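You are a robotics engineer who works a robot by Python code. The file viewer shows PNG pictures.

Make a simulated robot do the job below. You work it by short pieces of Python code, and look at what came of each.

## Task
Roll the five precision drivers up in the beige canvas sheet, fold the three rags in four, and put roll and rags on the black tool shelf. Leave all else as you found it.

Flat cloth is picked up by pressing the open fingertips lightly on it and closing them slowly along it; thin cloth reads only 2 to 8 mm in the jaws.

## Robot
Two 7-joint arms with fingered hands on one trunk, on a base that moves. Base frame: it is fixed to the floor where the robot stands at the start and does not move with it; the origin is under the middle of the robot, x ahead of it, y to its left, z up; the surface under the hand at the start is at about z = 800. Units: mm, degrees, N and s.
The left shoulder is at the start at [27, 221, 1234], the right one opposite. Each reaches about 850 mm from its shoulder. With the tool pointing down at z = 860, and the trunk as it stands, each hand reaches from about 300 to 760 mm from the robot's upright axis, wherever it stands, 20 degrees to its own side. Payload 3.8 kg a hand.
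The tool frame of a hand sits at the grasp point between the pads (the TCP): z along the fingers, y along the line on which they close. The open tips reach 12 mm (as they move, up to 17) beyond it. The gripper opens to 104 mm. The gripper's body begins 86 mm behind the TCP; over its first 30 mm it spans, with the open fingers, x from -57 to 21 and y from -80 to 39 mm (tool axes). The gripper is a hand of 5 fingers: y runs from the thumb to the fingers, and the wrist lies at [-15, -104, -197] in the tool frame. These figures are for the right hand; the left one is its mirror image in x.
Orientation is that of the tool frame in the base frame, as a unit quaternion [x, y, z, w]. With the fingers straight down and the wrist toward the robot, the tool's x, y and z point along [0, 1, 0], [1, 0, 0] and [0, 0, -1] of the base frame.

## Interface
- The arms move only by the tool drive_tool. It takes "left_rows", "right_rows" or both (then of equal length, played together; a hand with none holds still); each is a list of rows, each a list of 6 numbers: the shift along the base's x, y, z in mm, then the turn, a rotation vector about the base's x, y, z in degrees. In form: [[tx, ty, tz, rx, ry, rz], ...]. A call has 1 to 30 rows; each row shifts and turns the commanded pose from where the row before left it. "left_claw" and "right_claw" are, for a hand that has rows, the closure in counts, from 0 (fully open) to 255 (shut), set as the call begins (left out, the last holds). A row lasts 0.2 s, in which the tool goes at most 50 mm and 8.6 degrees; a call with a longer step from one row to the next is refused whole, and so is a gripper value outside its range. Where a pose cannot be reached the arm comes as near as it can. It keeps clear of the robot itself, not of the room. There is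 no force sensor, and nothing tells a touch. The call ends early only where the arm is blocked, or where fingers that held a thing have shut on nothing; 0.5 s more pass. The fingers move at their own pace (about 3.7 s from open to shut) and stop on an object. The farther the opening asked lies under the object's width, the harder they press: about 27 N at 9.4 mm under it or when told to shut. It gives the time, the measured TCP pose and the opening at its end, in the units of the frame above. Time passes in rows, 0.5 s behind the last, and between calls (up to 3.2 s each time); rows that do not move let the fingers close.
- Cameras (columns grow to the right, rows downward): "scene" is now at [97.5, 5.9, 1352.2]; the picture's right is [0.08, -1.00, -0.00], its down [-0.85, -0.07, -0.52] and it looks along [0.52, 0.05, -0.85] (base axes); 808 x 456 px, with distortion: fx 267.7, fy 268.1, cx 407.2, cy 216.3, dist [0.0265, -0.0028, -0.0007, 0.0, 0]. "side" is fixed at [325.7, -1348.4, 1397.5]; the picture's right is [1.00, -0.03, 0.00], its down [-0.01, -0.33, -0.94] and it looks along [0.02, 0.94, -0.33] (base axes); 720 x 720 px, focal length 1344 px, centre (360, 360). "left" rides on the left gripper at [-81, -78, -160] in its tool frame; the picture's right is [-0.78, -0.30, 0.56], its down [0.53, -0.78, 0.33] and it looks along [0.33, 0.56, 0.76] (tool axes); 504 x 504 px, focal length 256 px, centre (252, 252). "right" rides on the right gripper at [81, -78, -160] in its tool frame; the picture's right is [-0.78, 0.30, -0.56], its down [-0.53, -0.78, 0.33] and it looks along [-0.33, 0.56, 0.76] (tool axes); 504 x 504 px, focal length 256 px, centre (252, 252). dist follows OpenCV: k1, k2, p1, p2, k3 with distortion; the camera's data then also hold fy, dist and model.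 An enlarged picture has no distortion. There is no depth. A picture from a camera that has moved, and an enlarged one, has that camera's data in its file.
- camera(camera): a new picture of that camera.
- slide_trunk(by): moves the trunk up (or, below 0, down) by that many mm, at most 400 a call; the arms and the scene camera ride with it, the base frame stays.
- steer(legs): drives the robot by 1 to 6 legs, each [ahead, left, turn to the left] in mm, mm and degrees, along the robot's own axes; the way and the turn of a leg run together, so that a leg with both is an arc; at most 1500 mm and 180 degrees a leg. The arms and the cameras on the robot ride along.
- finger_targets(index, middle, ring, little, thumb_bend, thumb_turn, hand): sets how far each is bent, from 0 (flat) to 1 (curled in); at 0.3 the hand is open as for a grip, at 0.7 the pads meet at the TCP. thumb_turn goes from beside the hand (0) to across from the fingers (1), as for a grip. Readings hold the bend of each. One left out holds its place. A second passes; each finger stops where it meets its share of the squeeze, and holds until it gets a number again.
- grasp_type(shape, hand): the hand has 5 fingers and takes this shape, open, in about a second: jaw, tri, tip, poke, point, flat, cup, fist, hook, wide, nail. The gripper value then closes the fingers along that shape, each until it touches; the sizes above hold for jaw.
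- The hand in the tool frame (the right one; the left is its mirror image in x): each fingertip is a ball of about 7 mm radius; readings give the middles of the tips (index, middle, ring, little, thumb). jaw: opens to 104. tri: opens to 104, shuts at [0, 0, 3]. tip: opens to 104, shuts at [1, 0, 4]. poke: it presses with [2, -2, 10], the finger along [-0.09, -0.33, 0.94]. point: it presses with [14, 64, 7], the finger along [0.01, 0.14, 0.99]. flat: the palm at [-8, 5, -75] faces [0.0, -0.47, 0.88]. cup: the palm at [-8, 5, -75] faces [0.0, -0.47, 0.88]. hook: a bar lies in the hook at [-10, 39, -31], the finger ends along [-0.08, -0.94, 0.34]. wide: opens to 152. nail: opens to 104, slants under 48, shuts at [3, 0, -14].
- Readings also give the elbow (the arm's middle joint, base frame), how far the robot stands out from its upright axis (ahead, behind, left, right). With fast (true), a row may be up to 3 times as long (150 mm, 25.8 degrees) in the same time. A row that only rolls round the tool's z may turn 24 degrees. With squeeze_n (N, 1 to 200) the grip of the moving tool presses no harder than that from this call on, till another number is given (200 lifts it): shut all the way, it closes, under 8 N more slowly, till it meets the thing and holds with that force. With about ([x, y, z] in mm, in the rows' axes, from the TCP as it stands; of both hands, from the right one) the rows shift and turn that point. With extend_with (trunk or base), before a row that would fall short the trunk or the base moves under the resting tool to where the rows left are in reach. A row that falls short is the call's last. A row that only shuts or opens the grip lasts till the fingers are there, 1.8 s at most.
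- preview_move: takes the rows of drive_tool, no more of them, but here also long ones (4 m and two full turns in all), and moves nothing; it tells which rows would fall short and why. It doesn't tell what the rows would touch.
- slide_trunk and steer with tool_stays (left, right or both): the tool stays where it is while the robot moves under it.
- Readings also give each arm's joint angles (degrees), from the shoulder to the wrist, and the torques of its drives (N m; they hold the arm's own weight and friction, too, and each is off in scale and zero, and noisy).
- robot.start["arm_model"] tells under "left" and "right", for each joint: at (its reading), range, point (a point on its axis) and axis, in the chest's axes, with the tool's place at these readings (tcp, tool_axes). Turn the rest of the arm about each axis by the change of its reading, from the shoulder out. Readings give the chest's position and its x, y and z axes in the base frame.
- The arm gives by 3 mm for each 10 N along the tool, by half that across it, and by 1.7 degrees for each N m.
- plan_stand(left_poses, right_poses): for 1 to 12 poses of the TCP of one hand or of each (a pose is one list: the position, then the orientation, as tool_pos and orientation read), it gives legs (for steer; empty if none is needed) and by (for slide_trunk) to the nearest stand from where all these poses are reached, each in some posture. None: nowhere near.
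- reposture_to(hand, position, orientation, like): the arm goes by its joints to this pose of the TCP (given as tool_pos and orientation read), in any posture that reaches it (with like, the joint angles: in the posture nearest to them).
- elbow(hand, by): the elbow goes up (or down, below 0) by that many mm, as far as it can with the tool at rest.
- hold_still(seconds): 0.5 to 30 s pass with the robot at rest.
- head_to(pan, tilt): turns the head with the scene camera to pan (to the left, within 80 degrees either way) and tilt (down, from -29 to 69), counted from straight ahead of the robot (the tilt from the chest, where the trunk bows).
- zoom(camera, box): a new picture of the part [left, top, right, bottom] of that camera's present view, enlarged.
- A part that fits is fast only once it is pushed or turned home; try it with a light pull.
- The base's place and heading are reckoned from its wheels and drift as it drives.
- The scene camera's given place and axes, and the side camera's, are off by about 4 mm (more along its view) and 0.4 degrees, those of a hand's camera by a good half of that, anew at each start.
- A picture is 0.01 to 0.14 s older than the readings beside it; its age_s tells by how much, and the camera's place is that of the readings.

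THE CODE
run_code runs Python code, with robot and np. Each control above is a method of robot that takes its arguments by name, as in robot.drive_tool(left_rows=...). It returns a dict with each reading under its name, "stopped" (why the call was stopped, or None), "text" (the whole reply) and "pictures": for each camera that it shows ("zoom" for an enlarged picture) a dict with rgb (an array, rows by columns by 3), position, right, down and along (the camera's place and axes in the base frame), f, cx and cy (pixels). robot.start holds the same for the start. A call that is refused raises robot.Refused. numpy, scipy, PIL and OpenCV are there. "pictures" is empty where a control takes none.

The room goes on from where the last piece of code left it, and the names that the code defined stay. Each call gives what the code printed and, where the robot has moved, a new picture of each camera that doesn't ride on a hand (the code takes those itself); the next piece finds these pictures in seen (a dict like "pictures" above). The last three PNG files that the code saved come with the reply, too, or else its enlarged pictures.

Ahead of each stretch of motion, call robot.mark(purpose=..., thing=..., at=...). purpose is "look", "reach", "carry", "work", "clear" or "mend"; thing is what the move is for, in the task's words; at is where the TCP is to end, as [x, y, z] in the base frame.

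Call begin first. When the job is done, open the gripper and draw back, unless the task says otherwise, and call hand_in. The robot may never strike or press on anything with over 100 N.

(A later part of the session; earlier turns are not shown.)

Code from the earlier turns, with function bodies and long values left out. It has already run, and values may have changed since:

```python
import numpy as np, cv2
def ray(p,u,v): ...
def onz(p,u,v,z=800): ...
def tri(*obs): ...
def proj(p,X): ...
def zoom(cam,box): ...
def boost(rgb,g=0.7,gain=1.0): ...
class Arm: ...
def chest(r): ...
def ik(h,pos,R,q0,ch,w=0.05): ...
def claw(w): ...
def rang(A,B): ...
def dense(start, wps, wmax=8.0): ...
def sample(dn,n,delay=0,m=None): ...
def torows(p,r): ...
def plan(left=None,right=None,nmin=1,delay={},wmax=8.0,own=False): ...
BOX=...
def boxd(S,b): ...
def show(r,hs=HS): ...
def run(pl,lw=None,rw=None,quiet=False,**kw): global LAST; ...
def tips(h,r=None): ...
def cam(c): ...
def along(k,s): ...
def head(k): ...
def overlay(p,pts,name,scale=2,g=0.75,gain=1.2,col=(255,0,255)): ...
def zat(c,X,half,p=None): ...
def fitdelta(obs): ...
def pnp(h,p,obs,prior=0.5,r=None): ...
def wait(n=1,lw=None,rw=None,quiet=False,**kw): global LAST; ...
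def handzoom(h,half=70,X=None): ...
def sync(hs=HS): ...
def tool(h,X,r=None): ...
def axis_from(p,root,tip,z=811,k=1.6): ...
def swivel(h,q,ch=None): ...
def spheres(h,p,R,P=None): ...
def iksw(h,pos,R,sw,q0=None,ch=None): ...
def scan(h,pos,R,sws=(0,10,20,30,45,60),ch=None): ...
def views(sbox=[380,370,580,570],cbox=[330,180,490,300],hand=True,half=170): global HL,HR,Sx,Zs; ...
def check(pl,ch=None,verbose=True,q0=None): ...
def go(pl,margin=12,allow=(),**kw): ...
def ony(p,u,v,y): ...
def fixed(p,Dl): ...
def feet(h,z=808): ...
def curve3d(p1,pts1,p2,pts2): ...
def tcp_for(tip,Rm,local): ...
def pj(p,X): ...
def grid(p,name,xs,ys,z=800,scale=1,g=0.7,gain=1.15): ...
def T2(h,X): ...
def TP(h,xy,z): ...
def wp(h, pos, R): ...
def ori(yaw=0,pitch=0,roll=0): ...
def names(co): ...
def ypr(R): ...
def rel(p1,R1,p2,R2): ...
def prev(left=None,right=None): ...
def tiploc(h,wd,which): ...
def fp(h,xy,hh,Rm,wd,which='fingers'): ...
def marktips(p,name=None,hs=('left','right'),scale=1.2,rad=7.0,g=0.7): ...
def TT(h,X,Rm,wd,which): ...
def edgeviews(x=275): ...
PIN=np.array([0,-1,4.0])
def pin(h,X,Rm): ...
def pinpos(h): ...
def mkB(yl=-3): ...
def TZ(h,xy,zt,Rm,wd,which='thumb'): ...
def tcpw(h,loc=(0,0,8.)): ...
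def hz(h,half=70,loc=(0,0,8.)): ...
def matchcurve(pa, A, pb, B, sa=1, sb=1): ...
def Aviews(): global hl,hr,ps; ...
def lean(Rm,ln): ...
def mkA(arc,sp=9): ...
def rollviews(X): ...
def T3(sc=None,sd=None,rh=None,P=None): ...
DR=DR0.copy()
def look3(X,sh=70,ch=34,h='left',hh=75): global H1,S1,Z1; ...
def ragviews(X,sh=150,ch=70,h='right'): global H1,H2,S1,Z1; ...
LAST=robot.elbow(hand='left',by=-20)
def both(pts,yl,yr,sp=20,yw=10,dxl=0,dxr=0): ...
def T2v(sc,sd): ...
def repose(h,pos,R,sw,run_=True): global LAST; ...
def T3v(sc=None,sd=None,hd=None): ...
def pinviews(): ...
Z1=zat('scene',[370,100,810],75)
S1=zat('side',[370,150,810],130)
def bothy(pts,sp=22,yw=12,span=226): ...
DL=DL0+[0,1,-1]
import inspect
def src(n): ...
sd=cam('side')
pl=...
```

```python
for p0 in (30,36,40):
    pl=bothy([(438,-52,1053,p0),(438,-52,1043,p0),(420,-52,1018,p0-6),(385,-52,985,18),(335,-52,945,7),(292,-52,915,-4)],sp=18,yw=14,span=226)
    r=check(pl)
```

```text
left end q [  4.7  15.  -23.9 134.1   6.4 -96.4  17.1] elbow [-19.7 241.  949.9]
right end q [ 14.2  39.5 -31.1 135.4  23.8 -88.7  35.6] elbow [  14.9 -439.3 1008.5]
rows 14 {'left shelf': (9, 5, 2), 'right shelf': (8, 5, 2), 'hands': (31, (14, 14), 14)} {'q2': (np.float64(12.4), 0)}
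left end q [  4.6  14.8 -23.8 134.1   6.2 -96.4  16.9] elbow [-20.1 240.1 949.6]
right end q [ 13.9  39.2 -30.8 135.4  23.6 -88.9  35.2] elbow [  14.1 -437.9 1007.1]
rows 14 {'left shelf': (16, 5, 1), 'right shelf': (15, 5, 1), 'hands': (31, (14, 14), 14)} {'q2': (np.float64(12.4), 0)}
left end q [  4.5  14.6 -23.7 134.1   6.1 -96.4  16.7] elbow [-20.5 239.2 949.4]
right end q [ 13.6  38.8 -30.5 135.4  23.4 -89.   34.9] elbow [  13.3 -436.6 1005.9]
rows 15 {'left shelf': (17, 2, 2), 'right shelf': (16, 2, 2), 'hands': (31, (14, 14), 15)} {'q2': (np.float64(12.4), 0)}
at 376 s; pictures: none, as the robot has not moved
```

```python
pl=bothy([(438,-52,1053,36),(438,-52,1043,36),(420,-52,1018,30),(385,-52,985,18),(335,-52,945,7),(292,-52,915,-4)],sp=18,yw=14,span=226)
go(pl)
print(pinpos('left'),pinpos('right'),LAST['left_elbow'])
ragviews([370,-52,840],sh=160,ch=70)
```

```text
left end q [  4.6  14.8 -23.8 134.1   6.2 -96.4  16.9] elbow [-20.1 240.1 949.6]
right end q [ 13.9  39.2 -30.8 135.4  23.6 -88.9  35.2] elbow [  14.1 -437.9 1007.1]
rows 14 {'left shelf': (16, 5, 1), 'right shelf': (15, 5, 1), 'hands': (31, (14, 14), 14)} {'q2': (np.float64(12.4), 0)}
t 379.7 stopped None chest [-93.3, -44.0, 1236.9]
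left [295.   49.6 923.8] err [ 0.3 -1.1 -0.1] 0.2 w 0.0 elbow [-20.1, 239.1, 950.2] q [4.7, 14.5, -23.8, 133.9, 6.2, -96.5, 16.9] tq [6.33, -0.16, 1.35, 5.59, -0.1, 0.47, -0.03]
    tips [[-4.8, 2.1, 4.2], [12.5, 2.4, 4.2], [28.7, -0.4, 1.7], [42.4, 2.1, -13.1], [2.5, -5.0, 2.2]]
right [ 296.1 -166.8  925.5] err [0.4 0.9 1.1] 0.1 w 0.0 elbow [16.3, -438.0, 1008.0] q [14.5, 39.3, -31.2, 135.3, 23.8, -89.1, 35.7] tq [9.12, 2.96, 5.86, 5.41, -0.24, 0.61, 0.0]
    tips [[5.1, 4.9, 5.6], [-12.3, 4.0, 5.3], [-28.1, 0.1, 0.4], [-43.3, 2.3, -12.2], [-1.3, -5.2, 2.8]]
[292.  61. 915.] [ 292. -165.  915.] [-20.1, 239.1, 950.2]
at 380 s; pictures: scene, side, c.png, a.png, b.png
```

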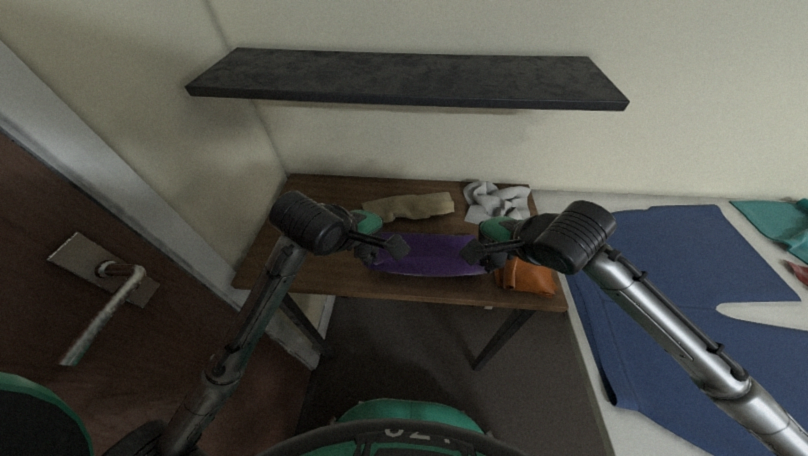

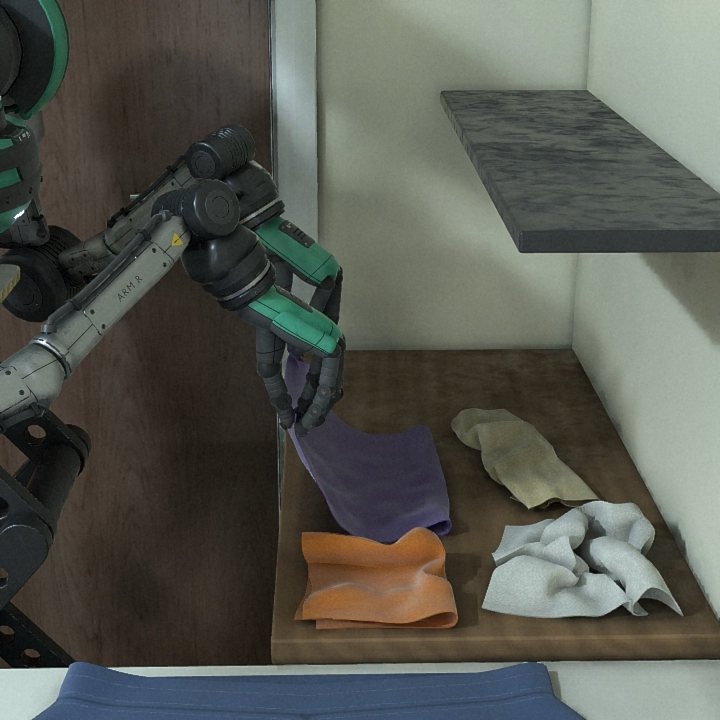

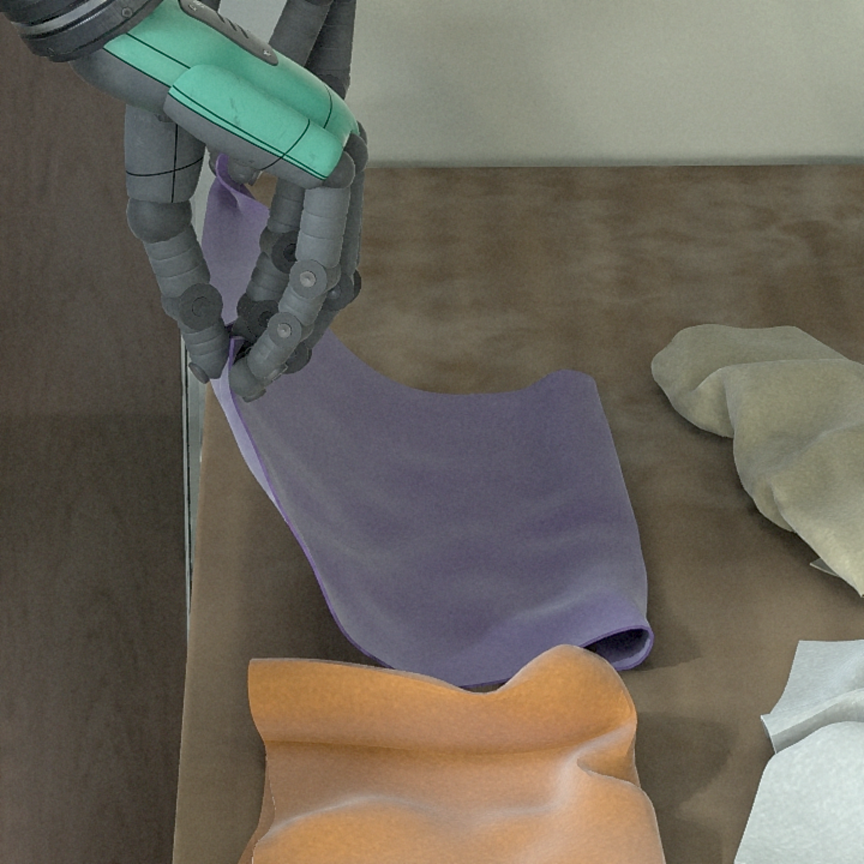

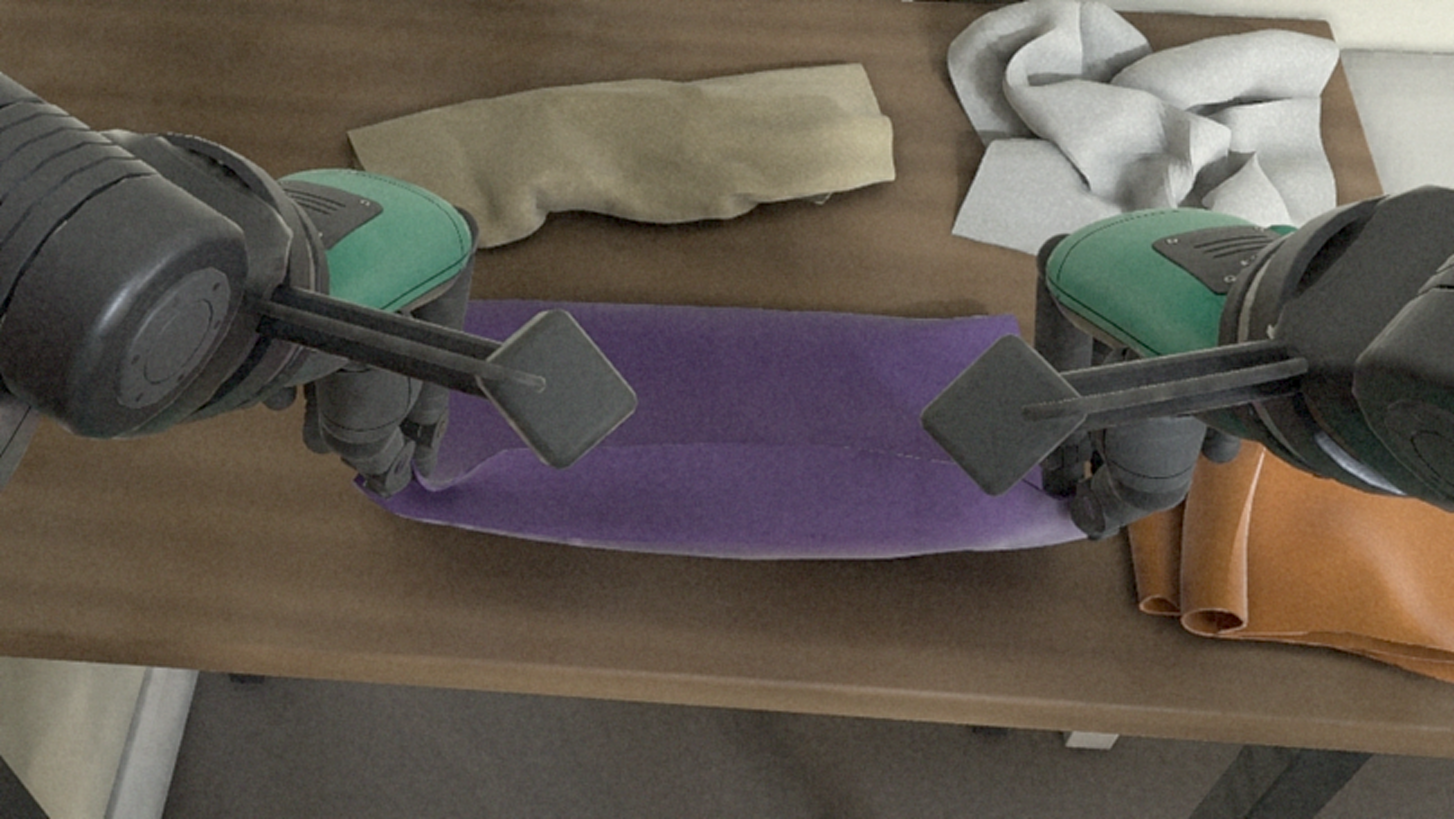

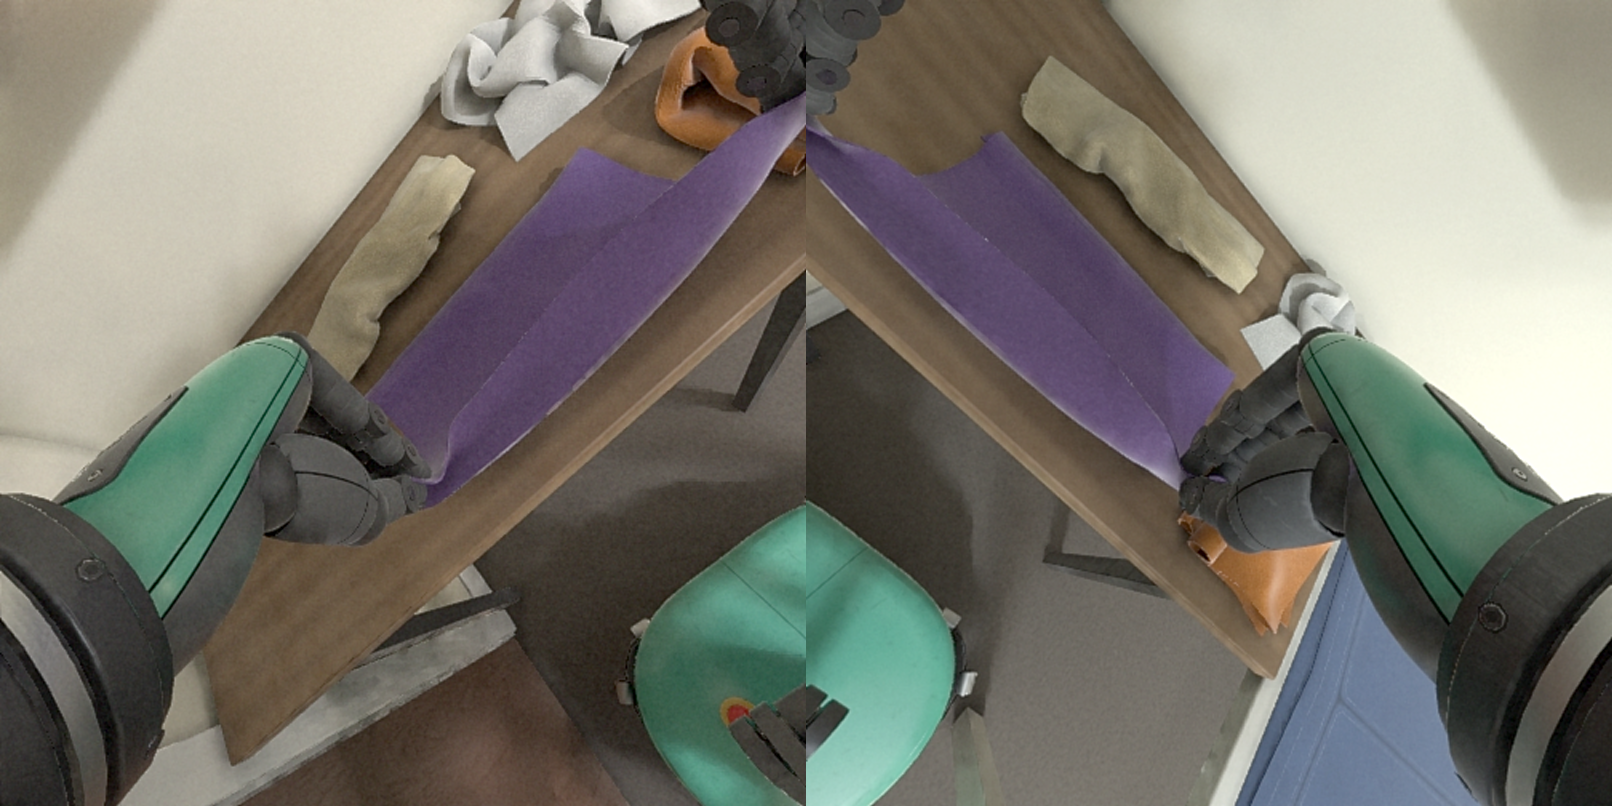

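```python
Sa=zat('side',[425,-150,805],40);marktips(Sa,'c.png',hs=())
Ha=fixed(zat('right',np.array([425,70,805])-DR,40),DR);marktips(Ha,'a.png',hs=(),scale=1.6)
Hb=fixed(zat('left',np.array([425,-170,805])-DL,40),DL);marktips(Hb,'b.png',hs=(),scale=1.6)
print(onz(S1,650/1.2,640/1.2,806),onz(S1,620/1.2,670/1.2,800),T2v((1015,320),(650,632)))
print(onz(Z1,480/1.8,300/1.8,808))
```

```text
[ 445.4 -165.4  806. ] [ 433.7 -177.1  800. ] (array([ 443.9, -174.7,  813.4]), [0.6, 0.6])
[440.6  58.8 808. ]
at 380 s; pictures: c.png, a.png, b.png
```

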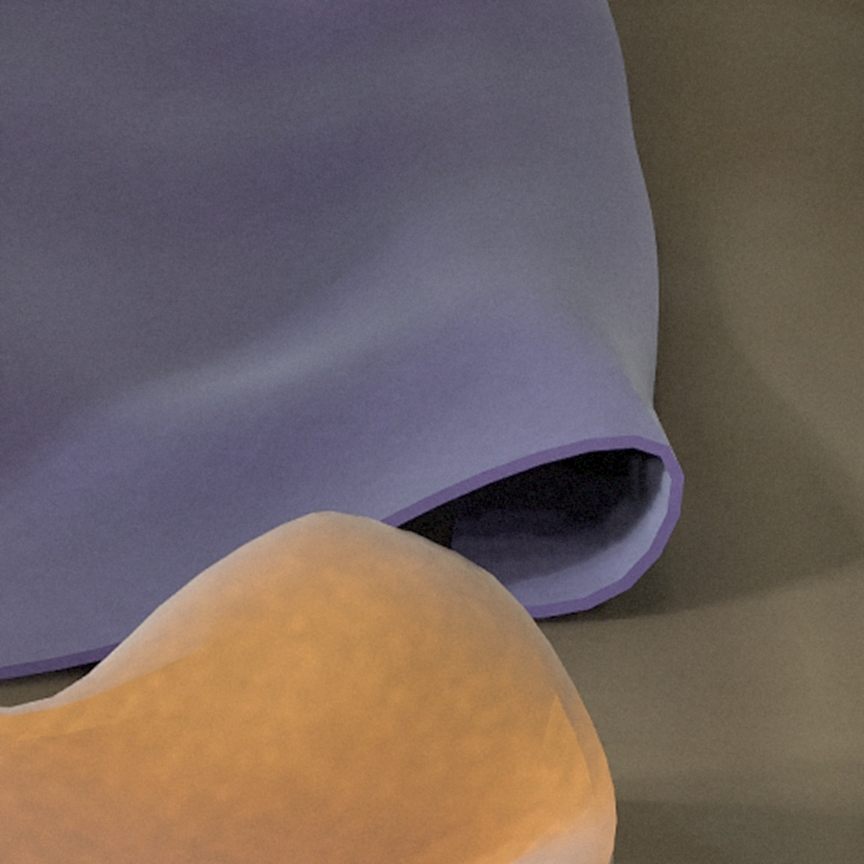

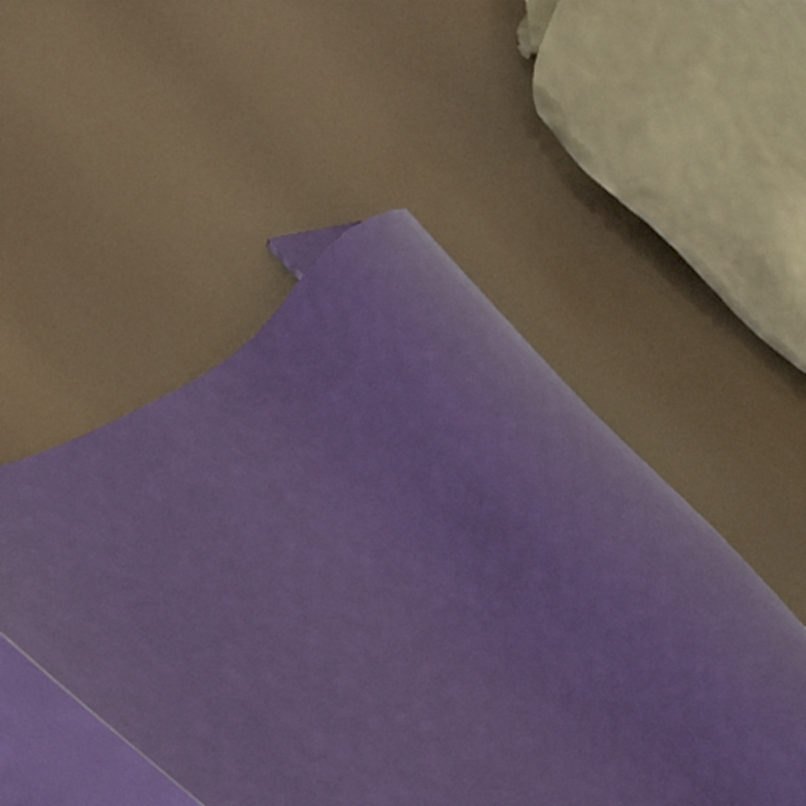

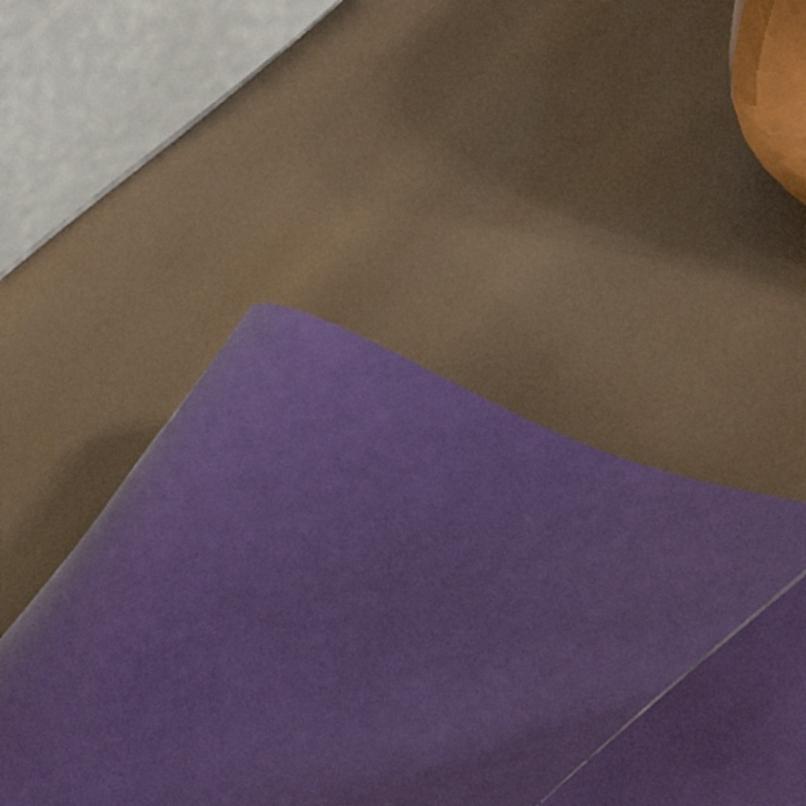

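```python
robot.mark(purpose='mend',thing='purple rag: straighten the tucked far edge',at=[355,-52,1028])
pl=bothy([(315,-52,965,6),(355,-52,1028,18)],sp=20,yw=14,span=226)
go(pl)
marktips(zat('side',[400,-52,880],140),'c.png',hs=())
marktips(zat('scene',[400,-52,840],70),'a.png',hs=(),scale=1.6)
```

```text
left end q [ 12.1  14.  -19.8 139.8   5.7 -88.2  15.4] elbow [ 17.4 237.8 956.4]
right end q [ 19.4  40.1 -24.  140.7  20.6 -80.8  35.1] elbow [  35.4 -444.3 1020.1]
rows 8 {'hands': (31, (14, 14), 0)} {'q2': (np.float64(14.0), 8)}
t 382.1 stopped None chest [-93.3, -44.0, 1236.9]
left [ 356.5   50.7 1036.6] err [ 0.3 -0.4 -0.5] 0.2 w 0.0 elbow [17.0, 238.2, 956.1] q [12.0, 14.0, -19.8, 139.7, 5.8, -88.0, 15.5] tq [8.02, 0.17, 1.5, 5.3, -0.32, 0.85, -0.01]
    tips [[-4.8, 2.1, 4.2], [11.0, 0.7, 4.4], [28.7, -0.4, 1.7], [42.4, 2.1, -13.1], [1.9, -5.3, 3.7]]
right [ 357.9 -167.8 1039.3] err [0.7 0.3 1.7] 0.2 w 0.0 elbow [38.0, -441.9, 1019.0] q [19.9, 39.6, -23.9, 140.6, 20.8, -81.5, 34.8] tq [8.81, 2.58, 6.08, 4.42, -0.47, 0.95, 0.02]
    tips [[5.7, 4.9, 3.8], [-12.3, 4.0, 5.3], [-28.1, 0.1, 0.4], [-43.3, 2.3, -12.2], [-1.3, -5.2, 2.8]]
at 383 s; pictures: scene, side, c.png, a.png
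```

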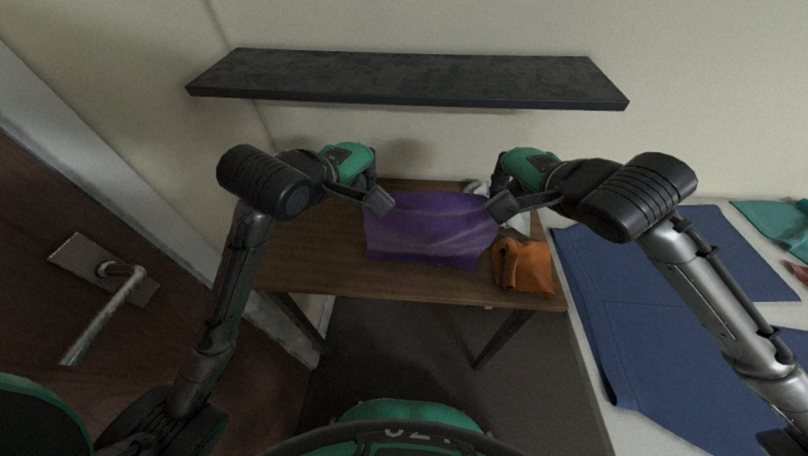

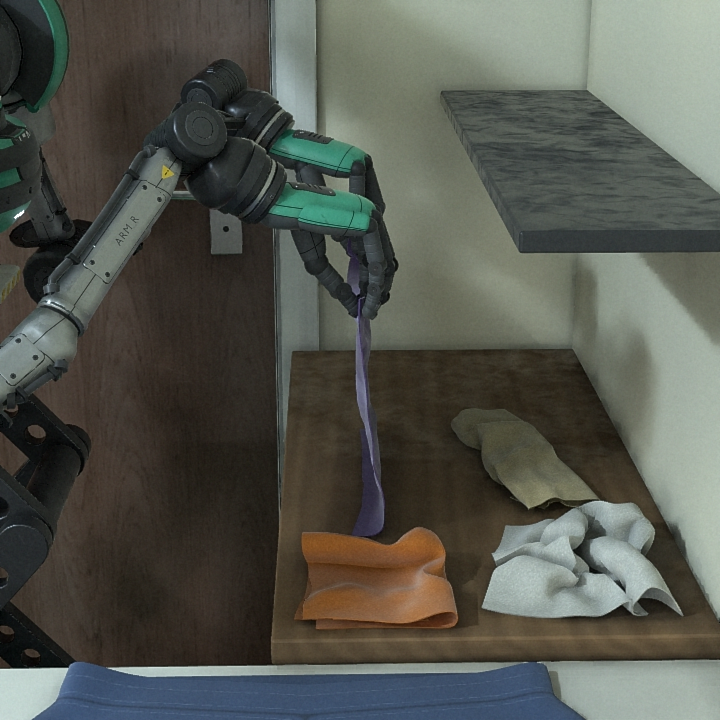

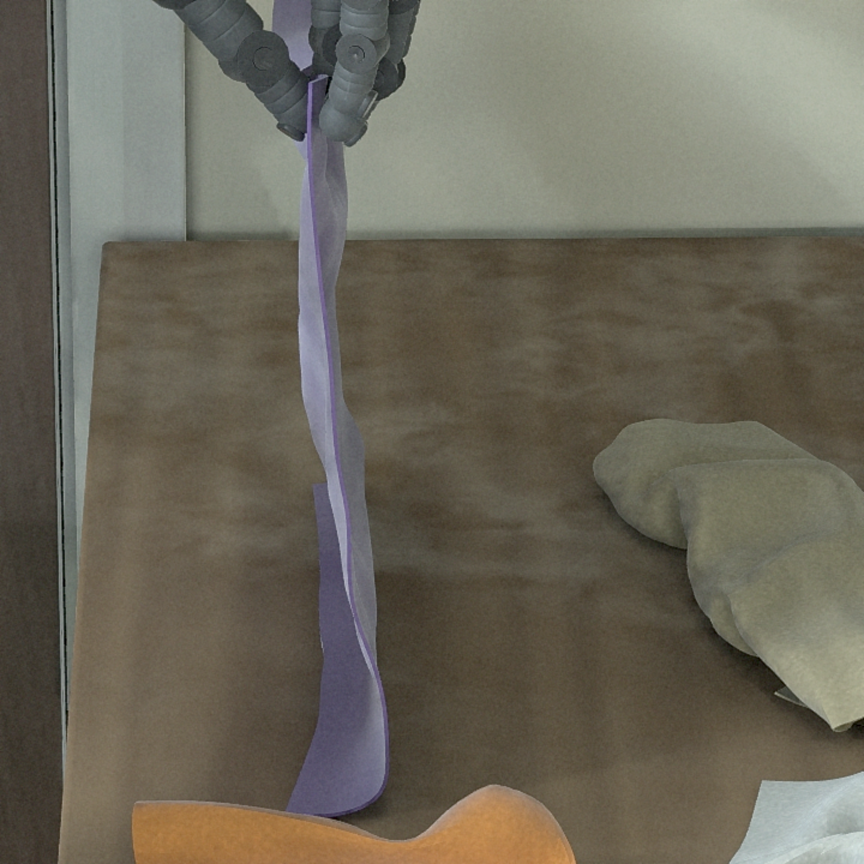

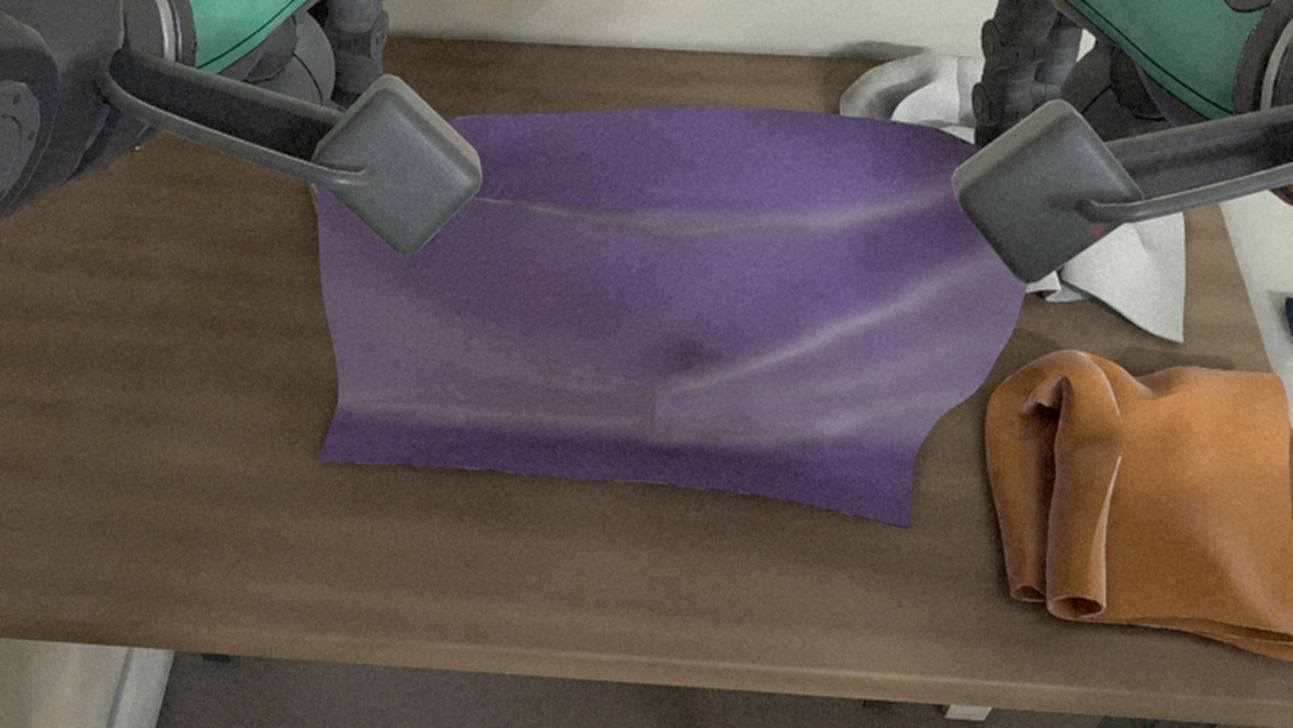

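```python
robot.mark(purpose='work',thing='purple rag: lay it flat for the first fold',at=[425,-52,925])
pl=bothy([(330,-52,1036,8),(308,-52,1034,2),(322,-52,1015,2),(350,-52,988,4),(392,-52,950,8),(422,-52,922,10)],sp=16,yw=14,span=226)
go(pl)
ragviews([370,-52,840],sh=160,ch=70)
```

```text
left end q [ 14.9  12.4 -20.5 116.4   7.6 -75.9  12.5] elbow [ 31.3 229.6 958.6]
right end q [ 23.1  34.  -31.4 117.2  19.8 -70.   29. ] elbow [  54.2 -416.1 1007.4]
rows 15 {'hands': (40, (14, 14), 4), 'left limit': (6, 4)} {'q2': (np.float64(9.8), 4)}
NOT RUN: ['left limit']
Traceback (most recent call last):
  File "code186", line 3, in <module>
    go(pl)
    ~~^^^^
  File "code47", line 31, in go
    if bad: print('NOT RUN:',bad);raise SystemExit
                                  ^^^^^^^^^^^^^^^^
SystemExit
at 383 s; pictures: none, as the robot has not moved
```

```python
pl=bothy([(332,-52,1036,14),(311,-52,1034,11),(324,-52,1015,9),(350,-52,988,9),(392,-52,950,9),(422,-52,922,10)],sp=16,yw=14,span=226)
go(pl)
ragviews([370,-52,840],sh=160,ch=70)
```

```text
left end q [ 14.8  12.3 -20.4 116.4   7.5 -75.9  12.4] elbow [ 31.1 229.2 958.5]
right end q [ 23.3  34.3 -31.6 117.2  20.  -69.9  29.3] elbow [  54.7 -417.2 1008.4]
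rows 14 {'right limit': (4, 5), 'hands': (50, (14, 14), 10), 'left limit': (4, 4), 'left ikerr': (np.float64(3.4), np.float64(1.1), 3), 'right ikerr': (np.float64(3.1), np.float64(1.0), 4)} {'q2': (np.float64(12.1), 3)}
NOT RUN: ['left limit', 'left ikerr', 'right ikerr']
Traceback (most recent call last):
  File "code187", line 2, in <module>
    go(pl)
    ~~^^^^
  File "code47", line 31, in go
    if bad: print('NOT RUN:',bad);raise SystemExit
                                  ^^^^^^^^^^^^^^^^
SystemExit
at 383 s; pictures: none, as the robot has not moved
```

```python
for A in ([(336,-52,1028,11),(318,-52,1020,6),(328,-52,1005,5)],[(336,-52,1030,11),(318,-52,1028,7),(328,-52,1008,6)],[(336,-52,1028,11),(314,-52,1018,5),(326,-52,1003,5)]):
    pl=bothy(A+[(352,-52,982,6),(392,-52,947,8),(422,-52,920,10)],sp=16,yw=14,span=226)
    r=check(pl,verbose=False)
```

```text
rows 13 {'hands': (45, (14, 14), 5), 'right limit': (4, 3)} {'q2': (np.float64(11.7), 3)}
rows 13 {'hands': (46, (14, 14), 6), 'right limit': (4, 3)} {'q2': (np.float64(11.6), 3)}
rows 13 {'hands': (44, (14, 14), 4), 'right limit': (4, 3)} {'q2': (np.float64(11.8), 3)}
at 383 s; pictures: none, as the robot has not moved
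```

```python
pl=bothy([(336,-52,1028,11),(318,-52,1022,6),(328,-52,1005,5),(352,-52,982,6),(392,-52,947,8),(420,-52,922,10)],sp=16,yw=14,span=226)
go(pl)
ragviews([370,-52,840],sh=160,ch=70)
```

```text
left end q [ 14.6  12.6 -20.6 116.8   7.5 -75.9  12.7] elbow [ 29.9 230.5 958.4]
right end q [ 22.7  34.1 -31.2 117.6  19.7 -70.1  29.1] elbow [  52.7 -416.5 1007. ]
rows 13 {'hands': (45, (14, 14), 5), 'right limit': (4, 3)} {'q2': (np.float64(11.6), 3)}
t 385.9 stopped None chest [-93.2, -44.0, 1237.1]
left [422.9  50.2 930.2] err [ 1.1 -0.7 -0.9] 0.2 w 0.0 elbow [36.0, 244.0, 962.9] q [16.1, 15.4, -22.6, 116.4, 8.8, -75.6, 15.6] tq [9.09, 0.77, 2.63, 6.58, -0.14, 0.86, -0.12]
    tips [[-4.8, 2.1, 4.2], [11.0, 0.7, 4.4], [28.7, -0.4, 1.7], [42.4, 2.1, -13.1], [1.9, -5.3, 3.7]]
right [ 423.4 -167.   932.7] err [0.6 0.9 1.1] 0.5 w 0.0 elbow [55.0, -414.0, 1007.1] q [23.2, 33.6, -31.3, 117.4, 19.7, -71.1, 29.1] tq [10.68, 2.3, 6.29, 5.47, -0.36, 0.97, 0.08]
    tips [[5.7, 4.9, 3.8], [-12.3, 4.0, 5.3], [-28.1, 0.1, 0.4], [-43.3, 2.3, -12.2], [-1.3, -5.2, 2.8]]
at 386 s; pictures: scene, side, c.png, a.png, b.png
```

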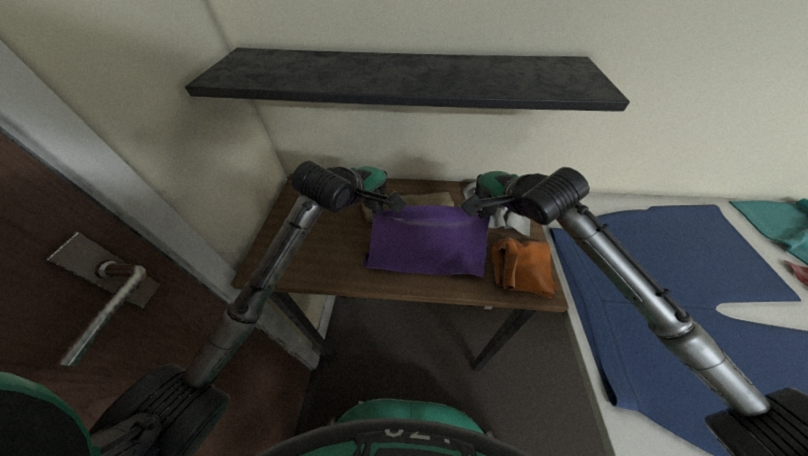

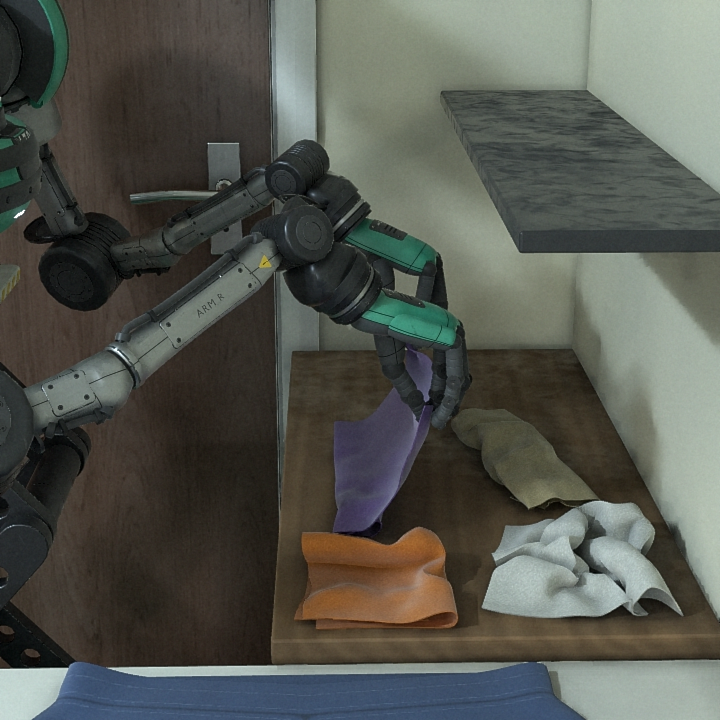

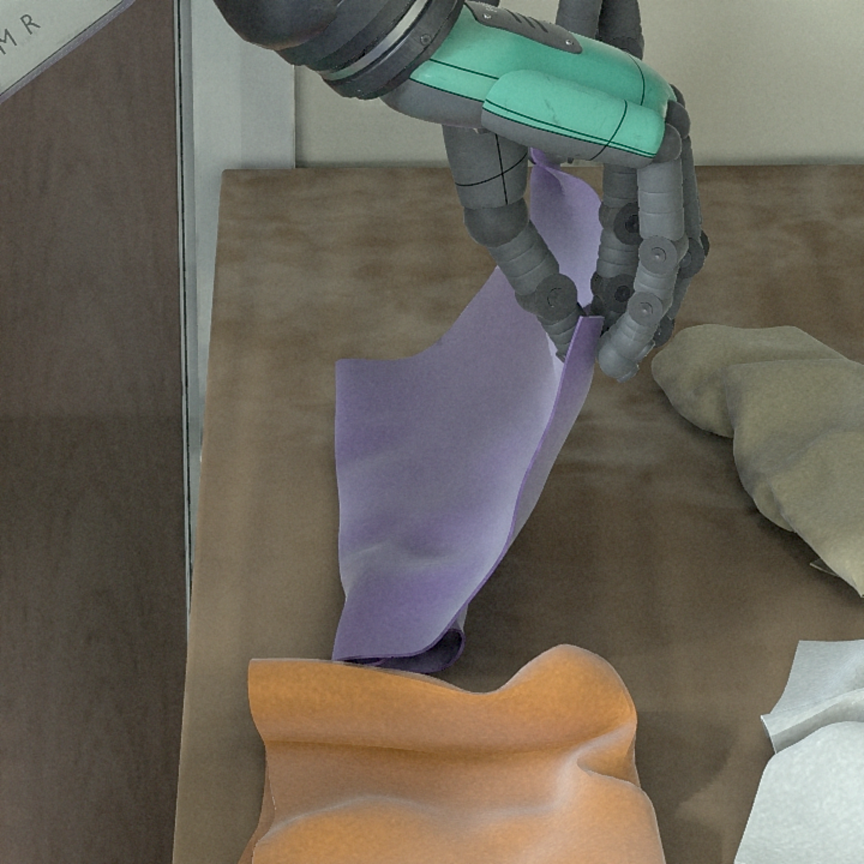

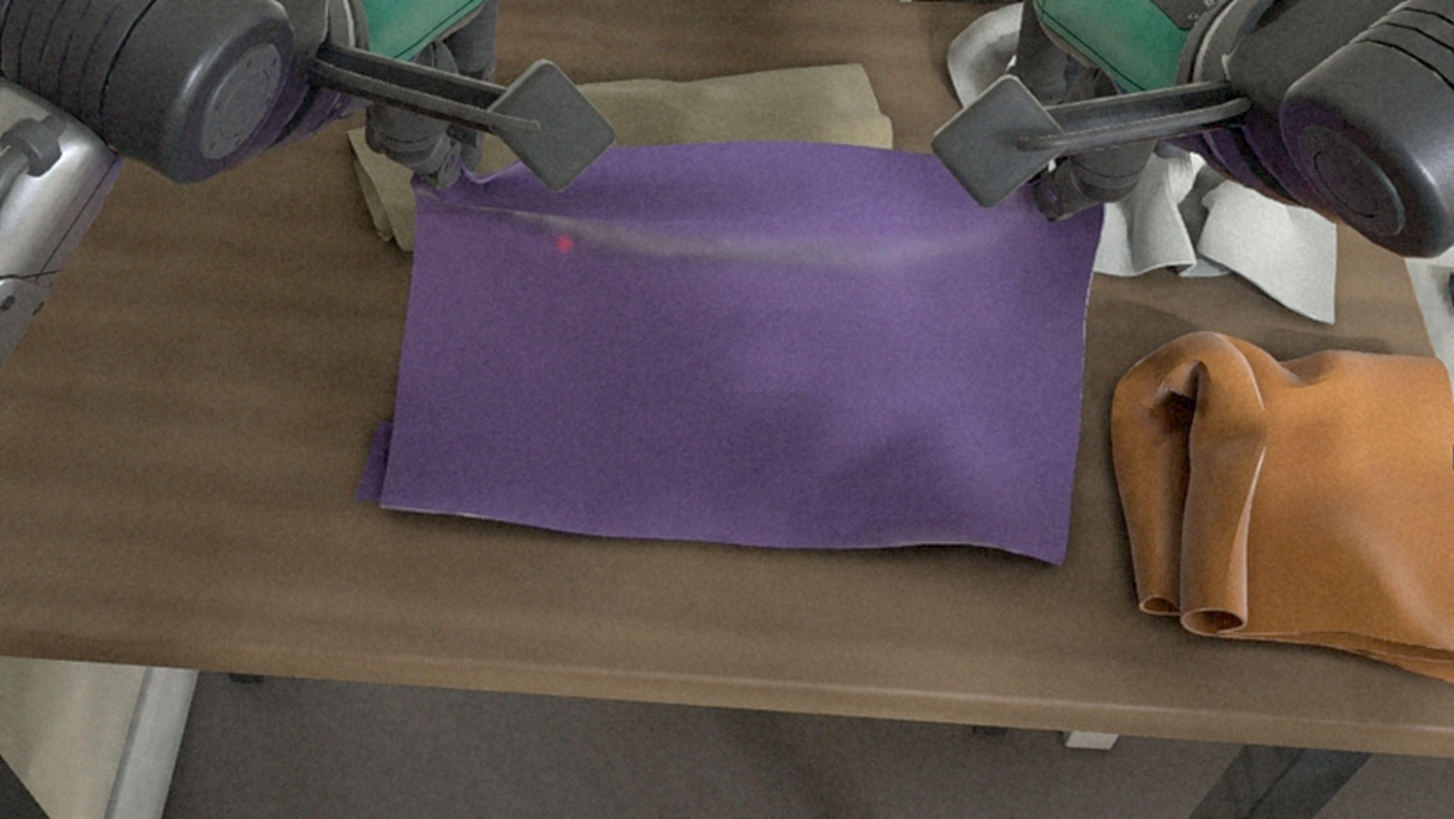

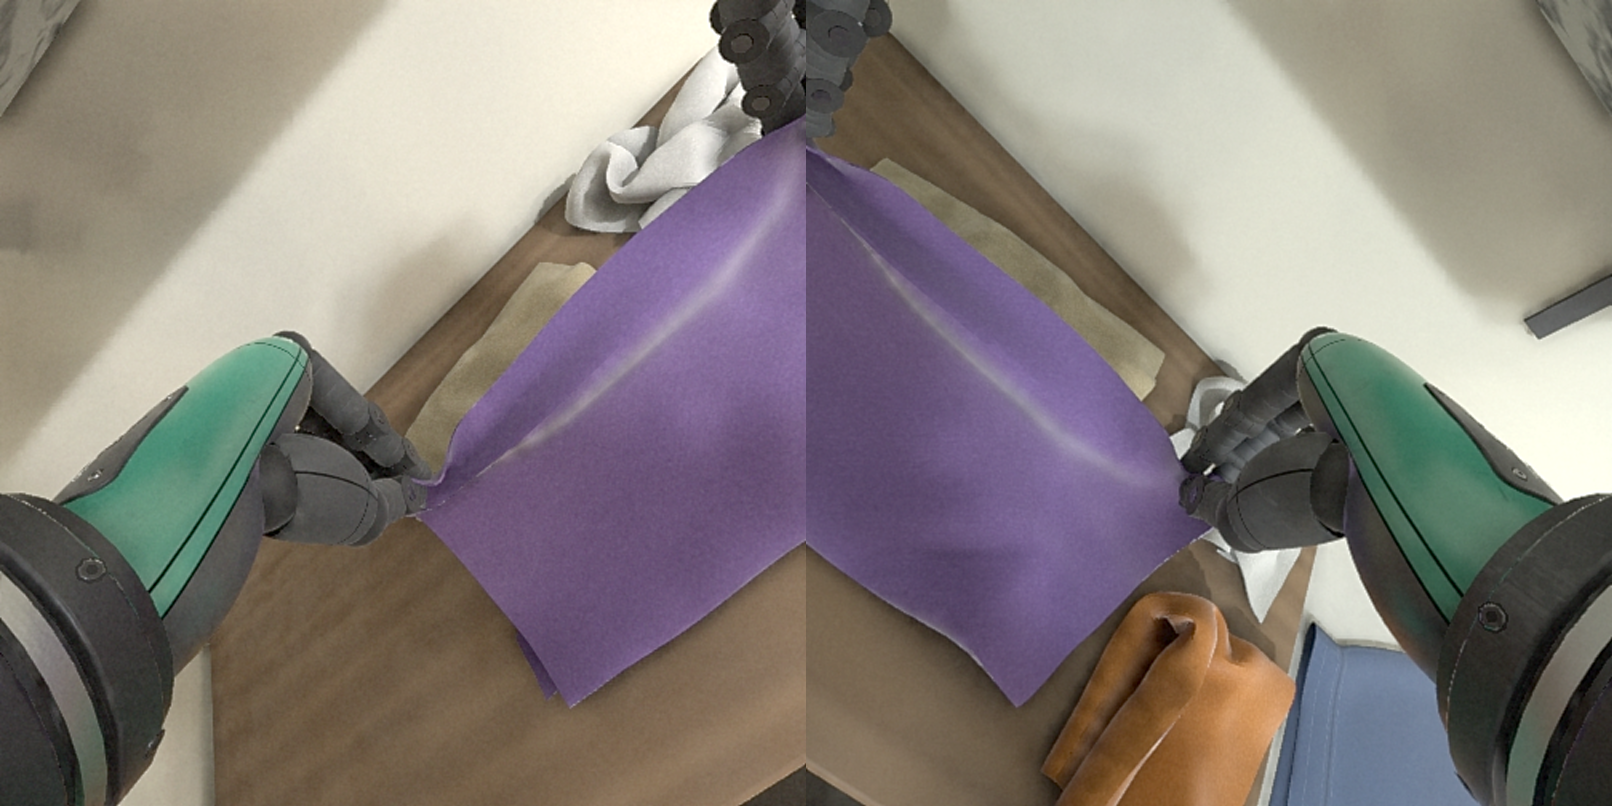

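```python
robot.mark(purpose='mend',thing='purple rag: lift out the pleat',at=[432,-52,1070])
pl=bothy([(398,-52,985,16),(388,-52,1045,26),(400,-52,1068,32),(432,-52,1070,38)],sp=16,yw=14,span=226)
go(pl)
marktips(zat('side',[420,-52,920],160),'c.png',hs=())
marktips(zat('scene',[420,-52,840],70),'a.png',hs=(),scale=1.6)
```

```text
left end q [ 13.3  17.2 -18.5 132.8   3.1 -62.   17.8] elbow [ 23.2 254.2 962.3]
right end q [ 18.   37.3 -22.2 133.4   8.7 -58.   34.5] elbow [  32.8 -433.3 1010.5]
rows 13 {'hands': (51, (14, 14), 0), 'left lever': (35, 16, 10), 'left shelf': (15, 2, 13), 'right shelf': (14, 2, 13)} {'q2': (np.float64(15.6), 0)}
t 389.1 stopped None chest [-93.3, -44.0, 1236.6]
left [ 432.4   50.5 1078.1] err [ 0.5 -0.9 -0.7] 0.2 w 0.0 elbow [25.0, 254.0, 962.0] q [13.7, 17.1, -18.8, 132.6, 2.8, -62.4, 17.8] tq [8.12, 0.49, 2.25, 6.27, -0.33, 1.13, 0.0]
    tips [[-4.1, 0.8, 2.3], [11.0, 0.7, 4.4], [28.7, -0.4, 1.7], [42.4, 2.1, -13.1], [1.9, -5.3, 3.7]]
right [ 433.6 -167.7 1080.5] err [0.7 0.7 1.2] 0.5 w 0.0 elbow [35.7, -432.9, 1011.0] q [18.8, 37.4, -22.6, 133.3, 8.6, -58.6, 35.3] tq [9.94, 2.4, 6.29, 5.23, -0.52, 1.21, 0.04]
    tips [[5.7, 4.9, 3.8], [-12.3, 4.0, 5.3], [-28.1, 0.1, 0.4], [-43.3, 2.3, -12.2], [-1.3, -5.2, 2.8]]
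at 391 s; pictures: scene, side, c.png, a.png
```

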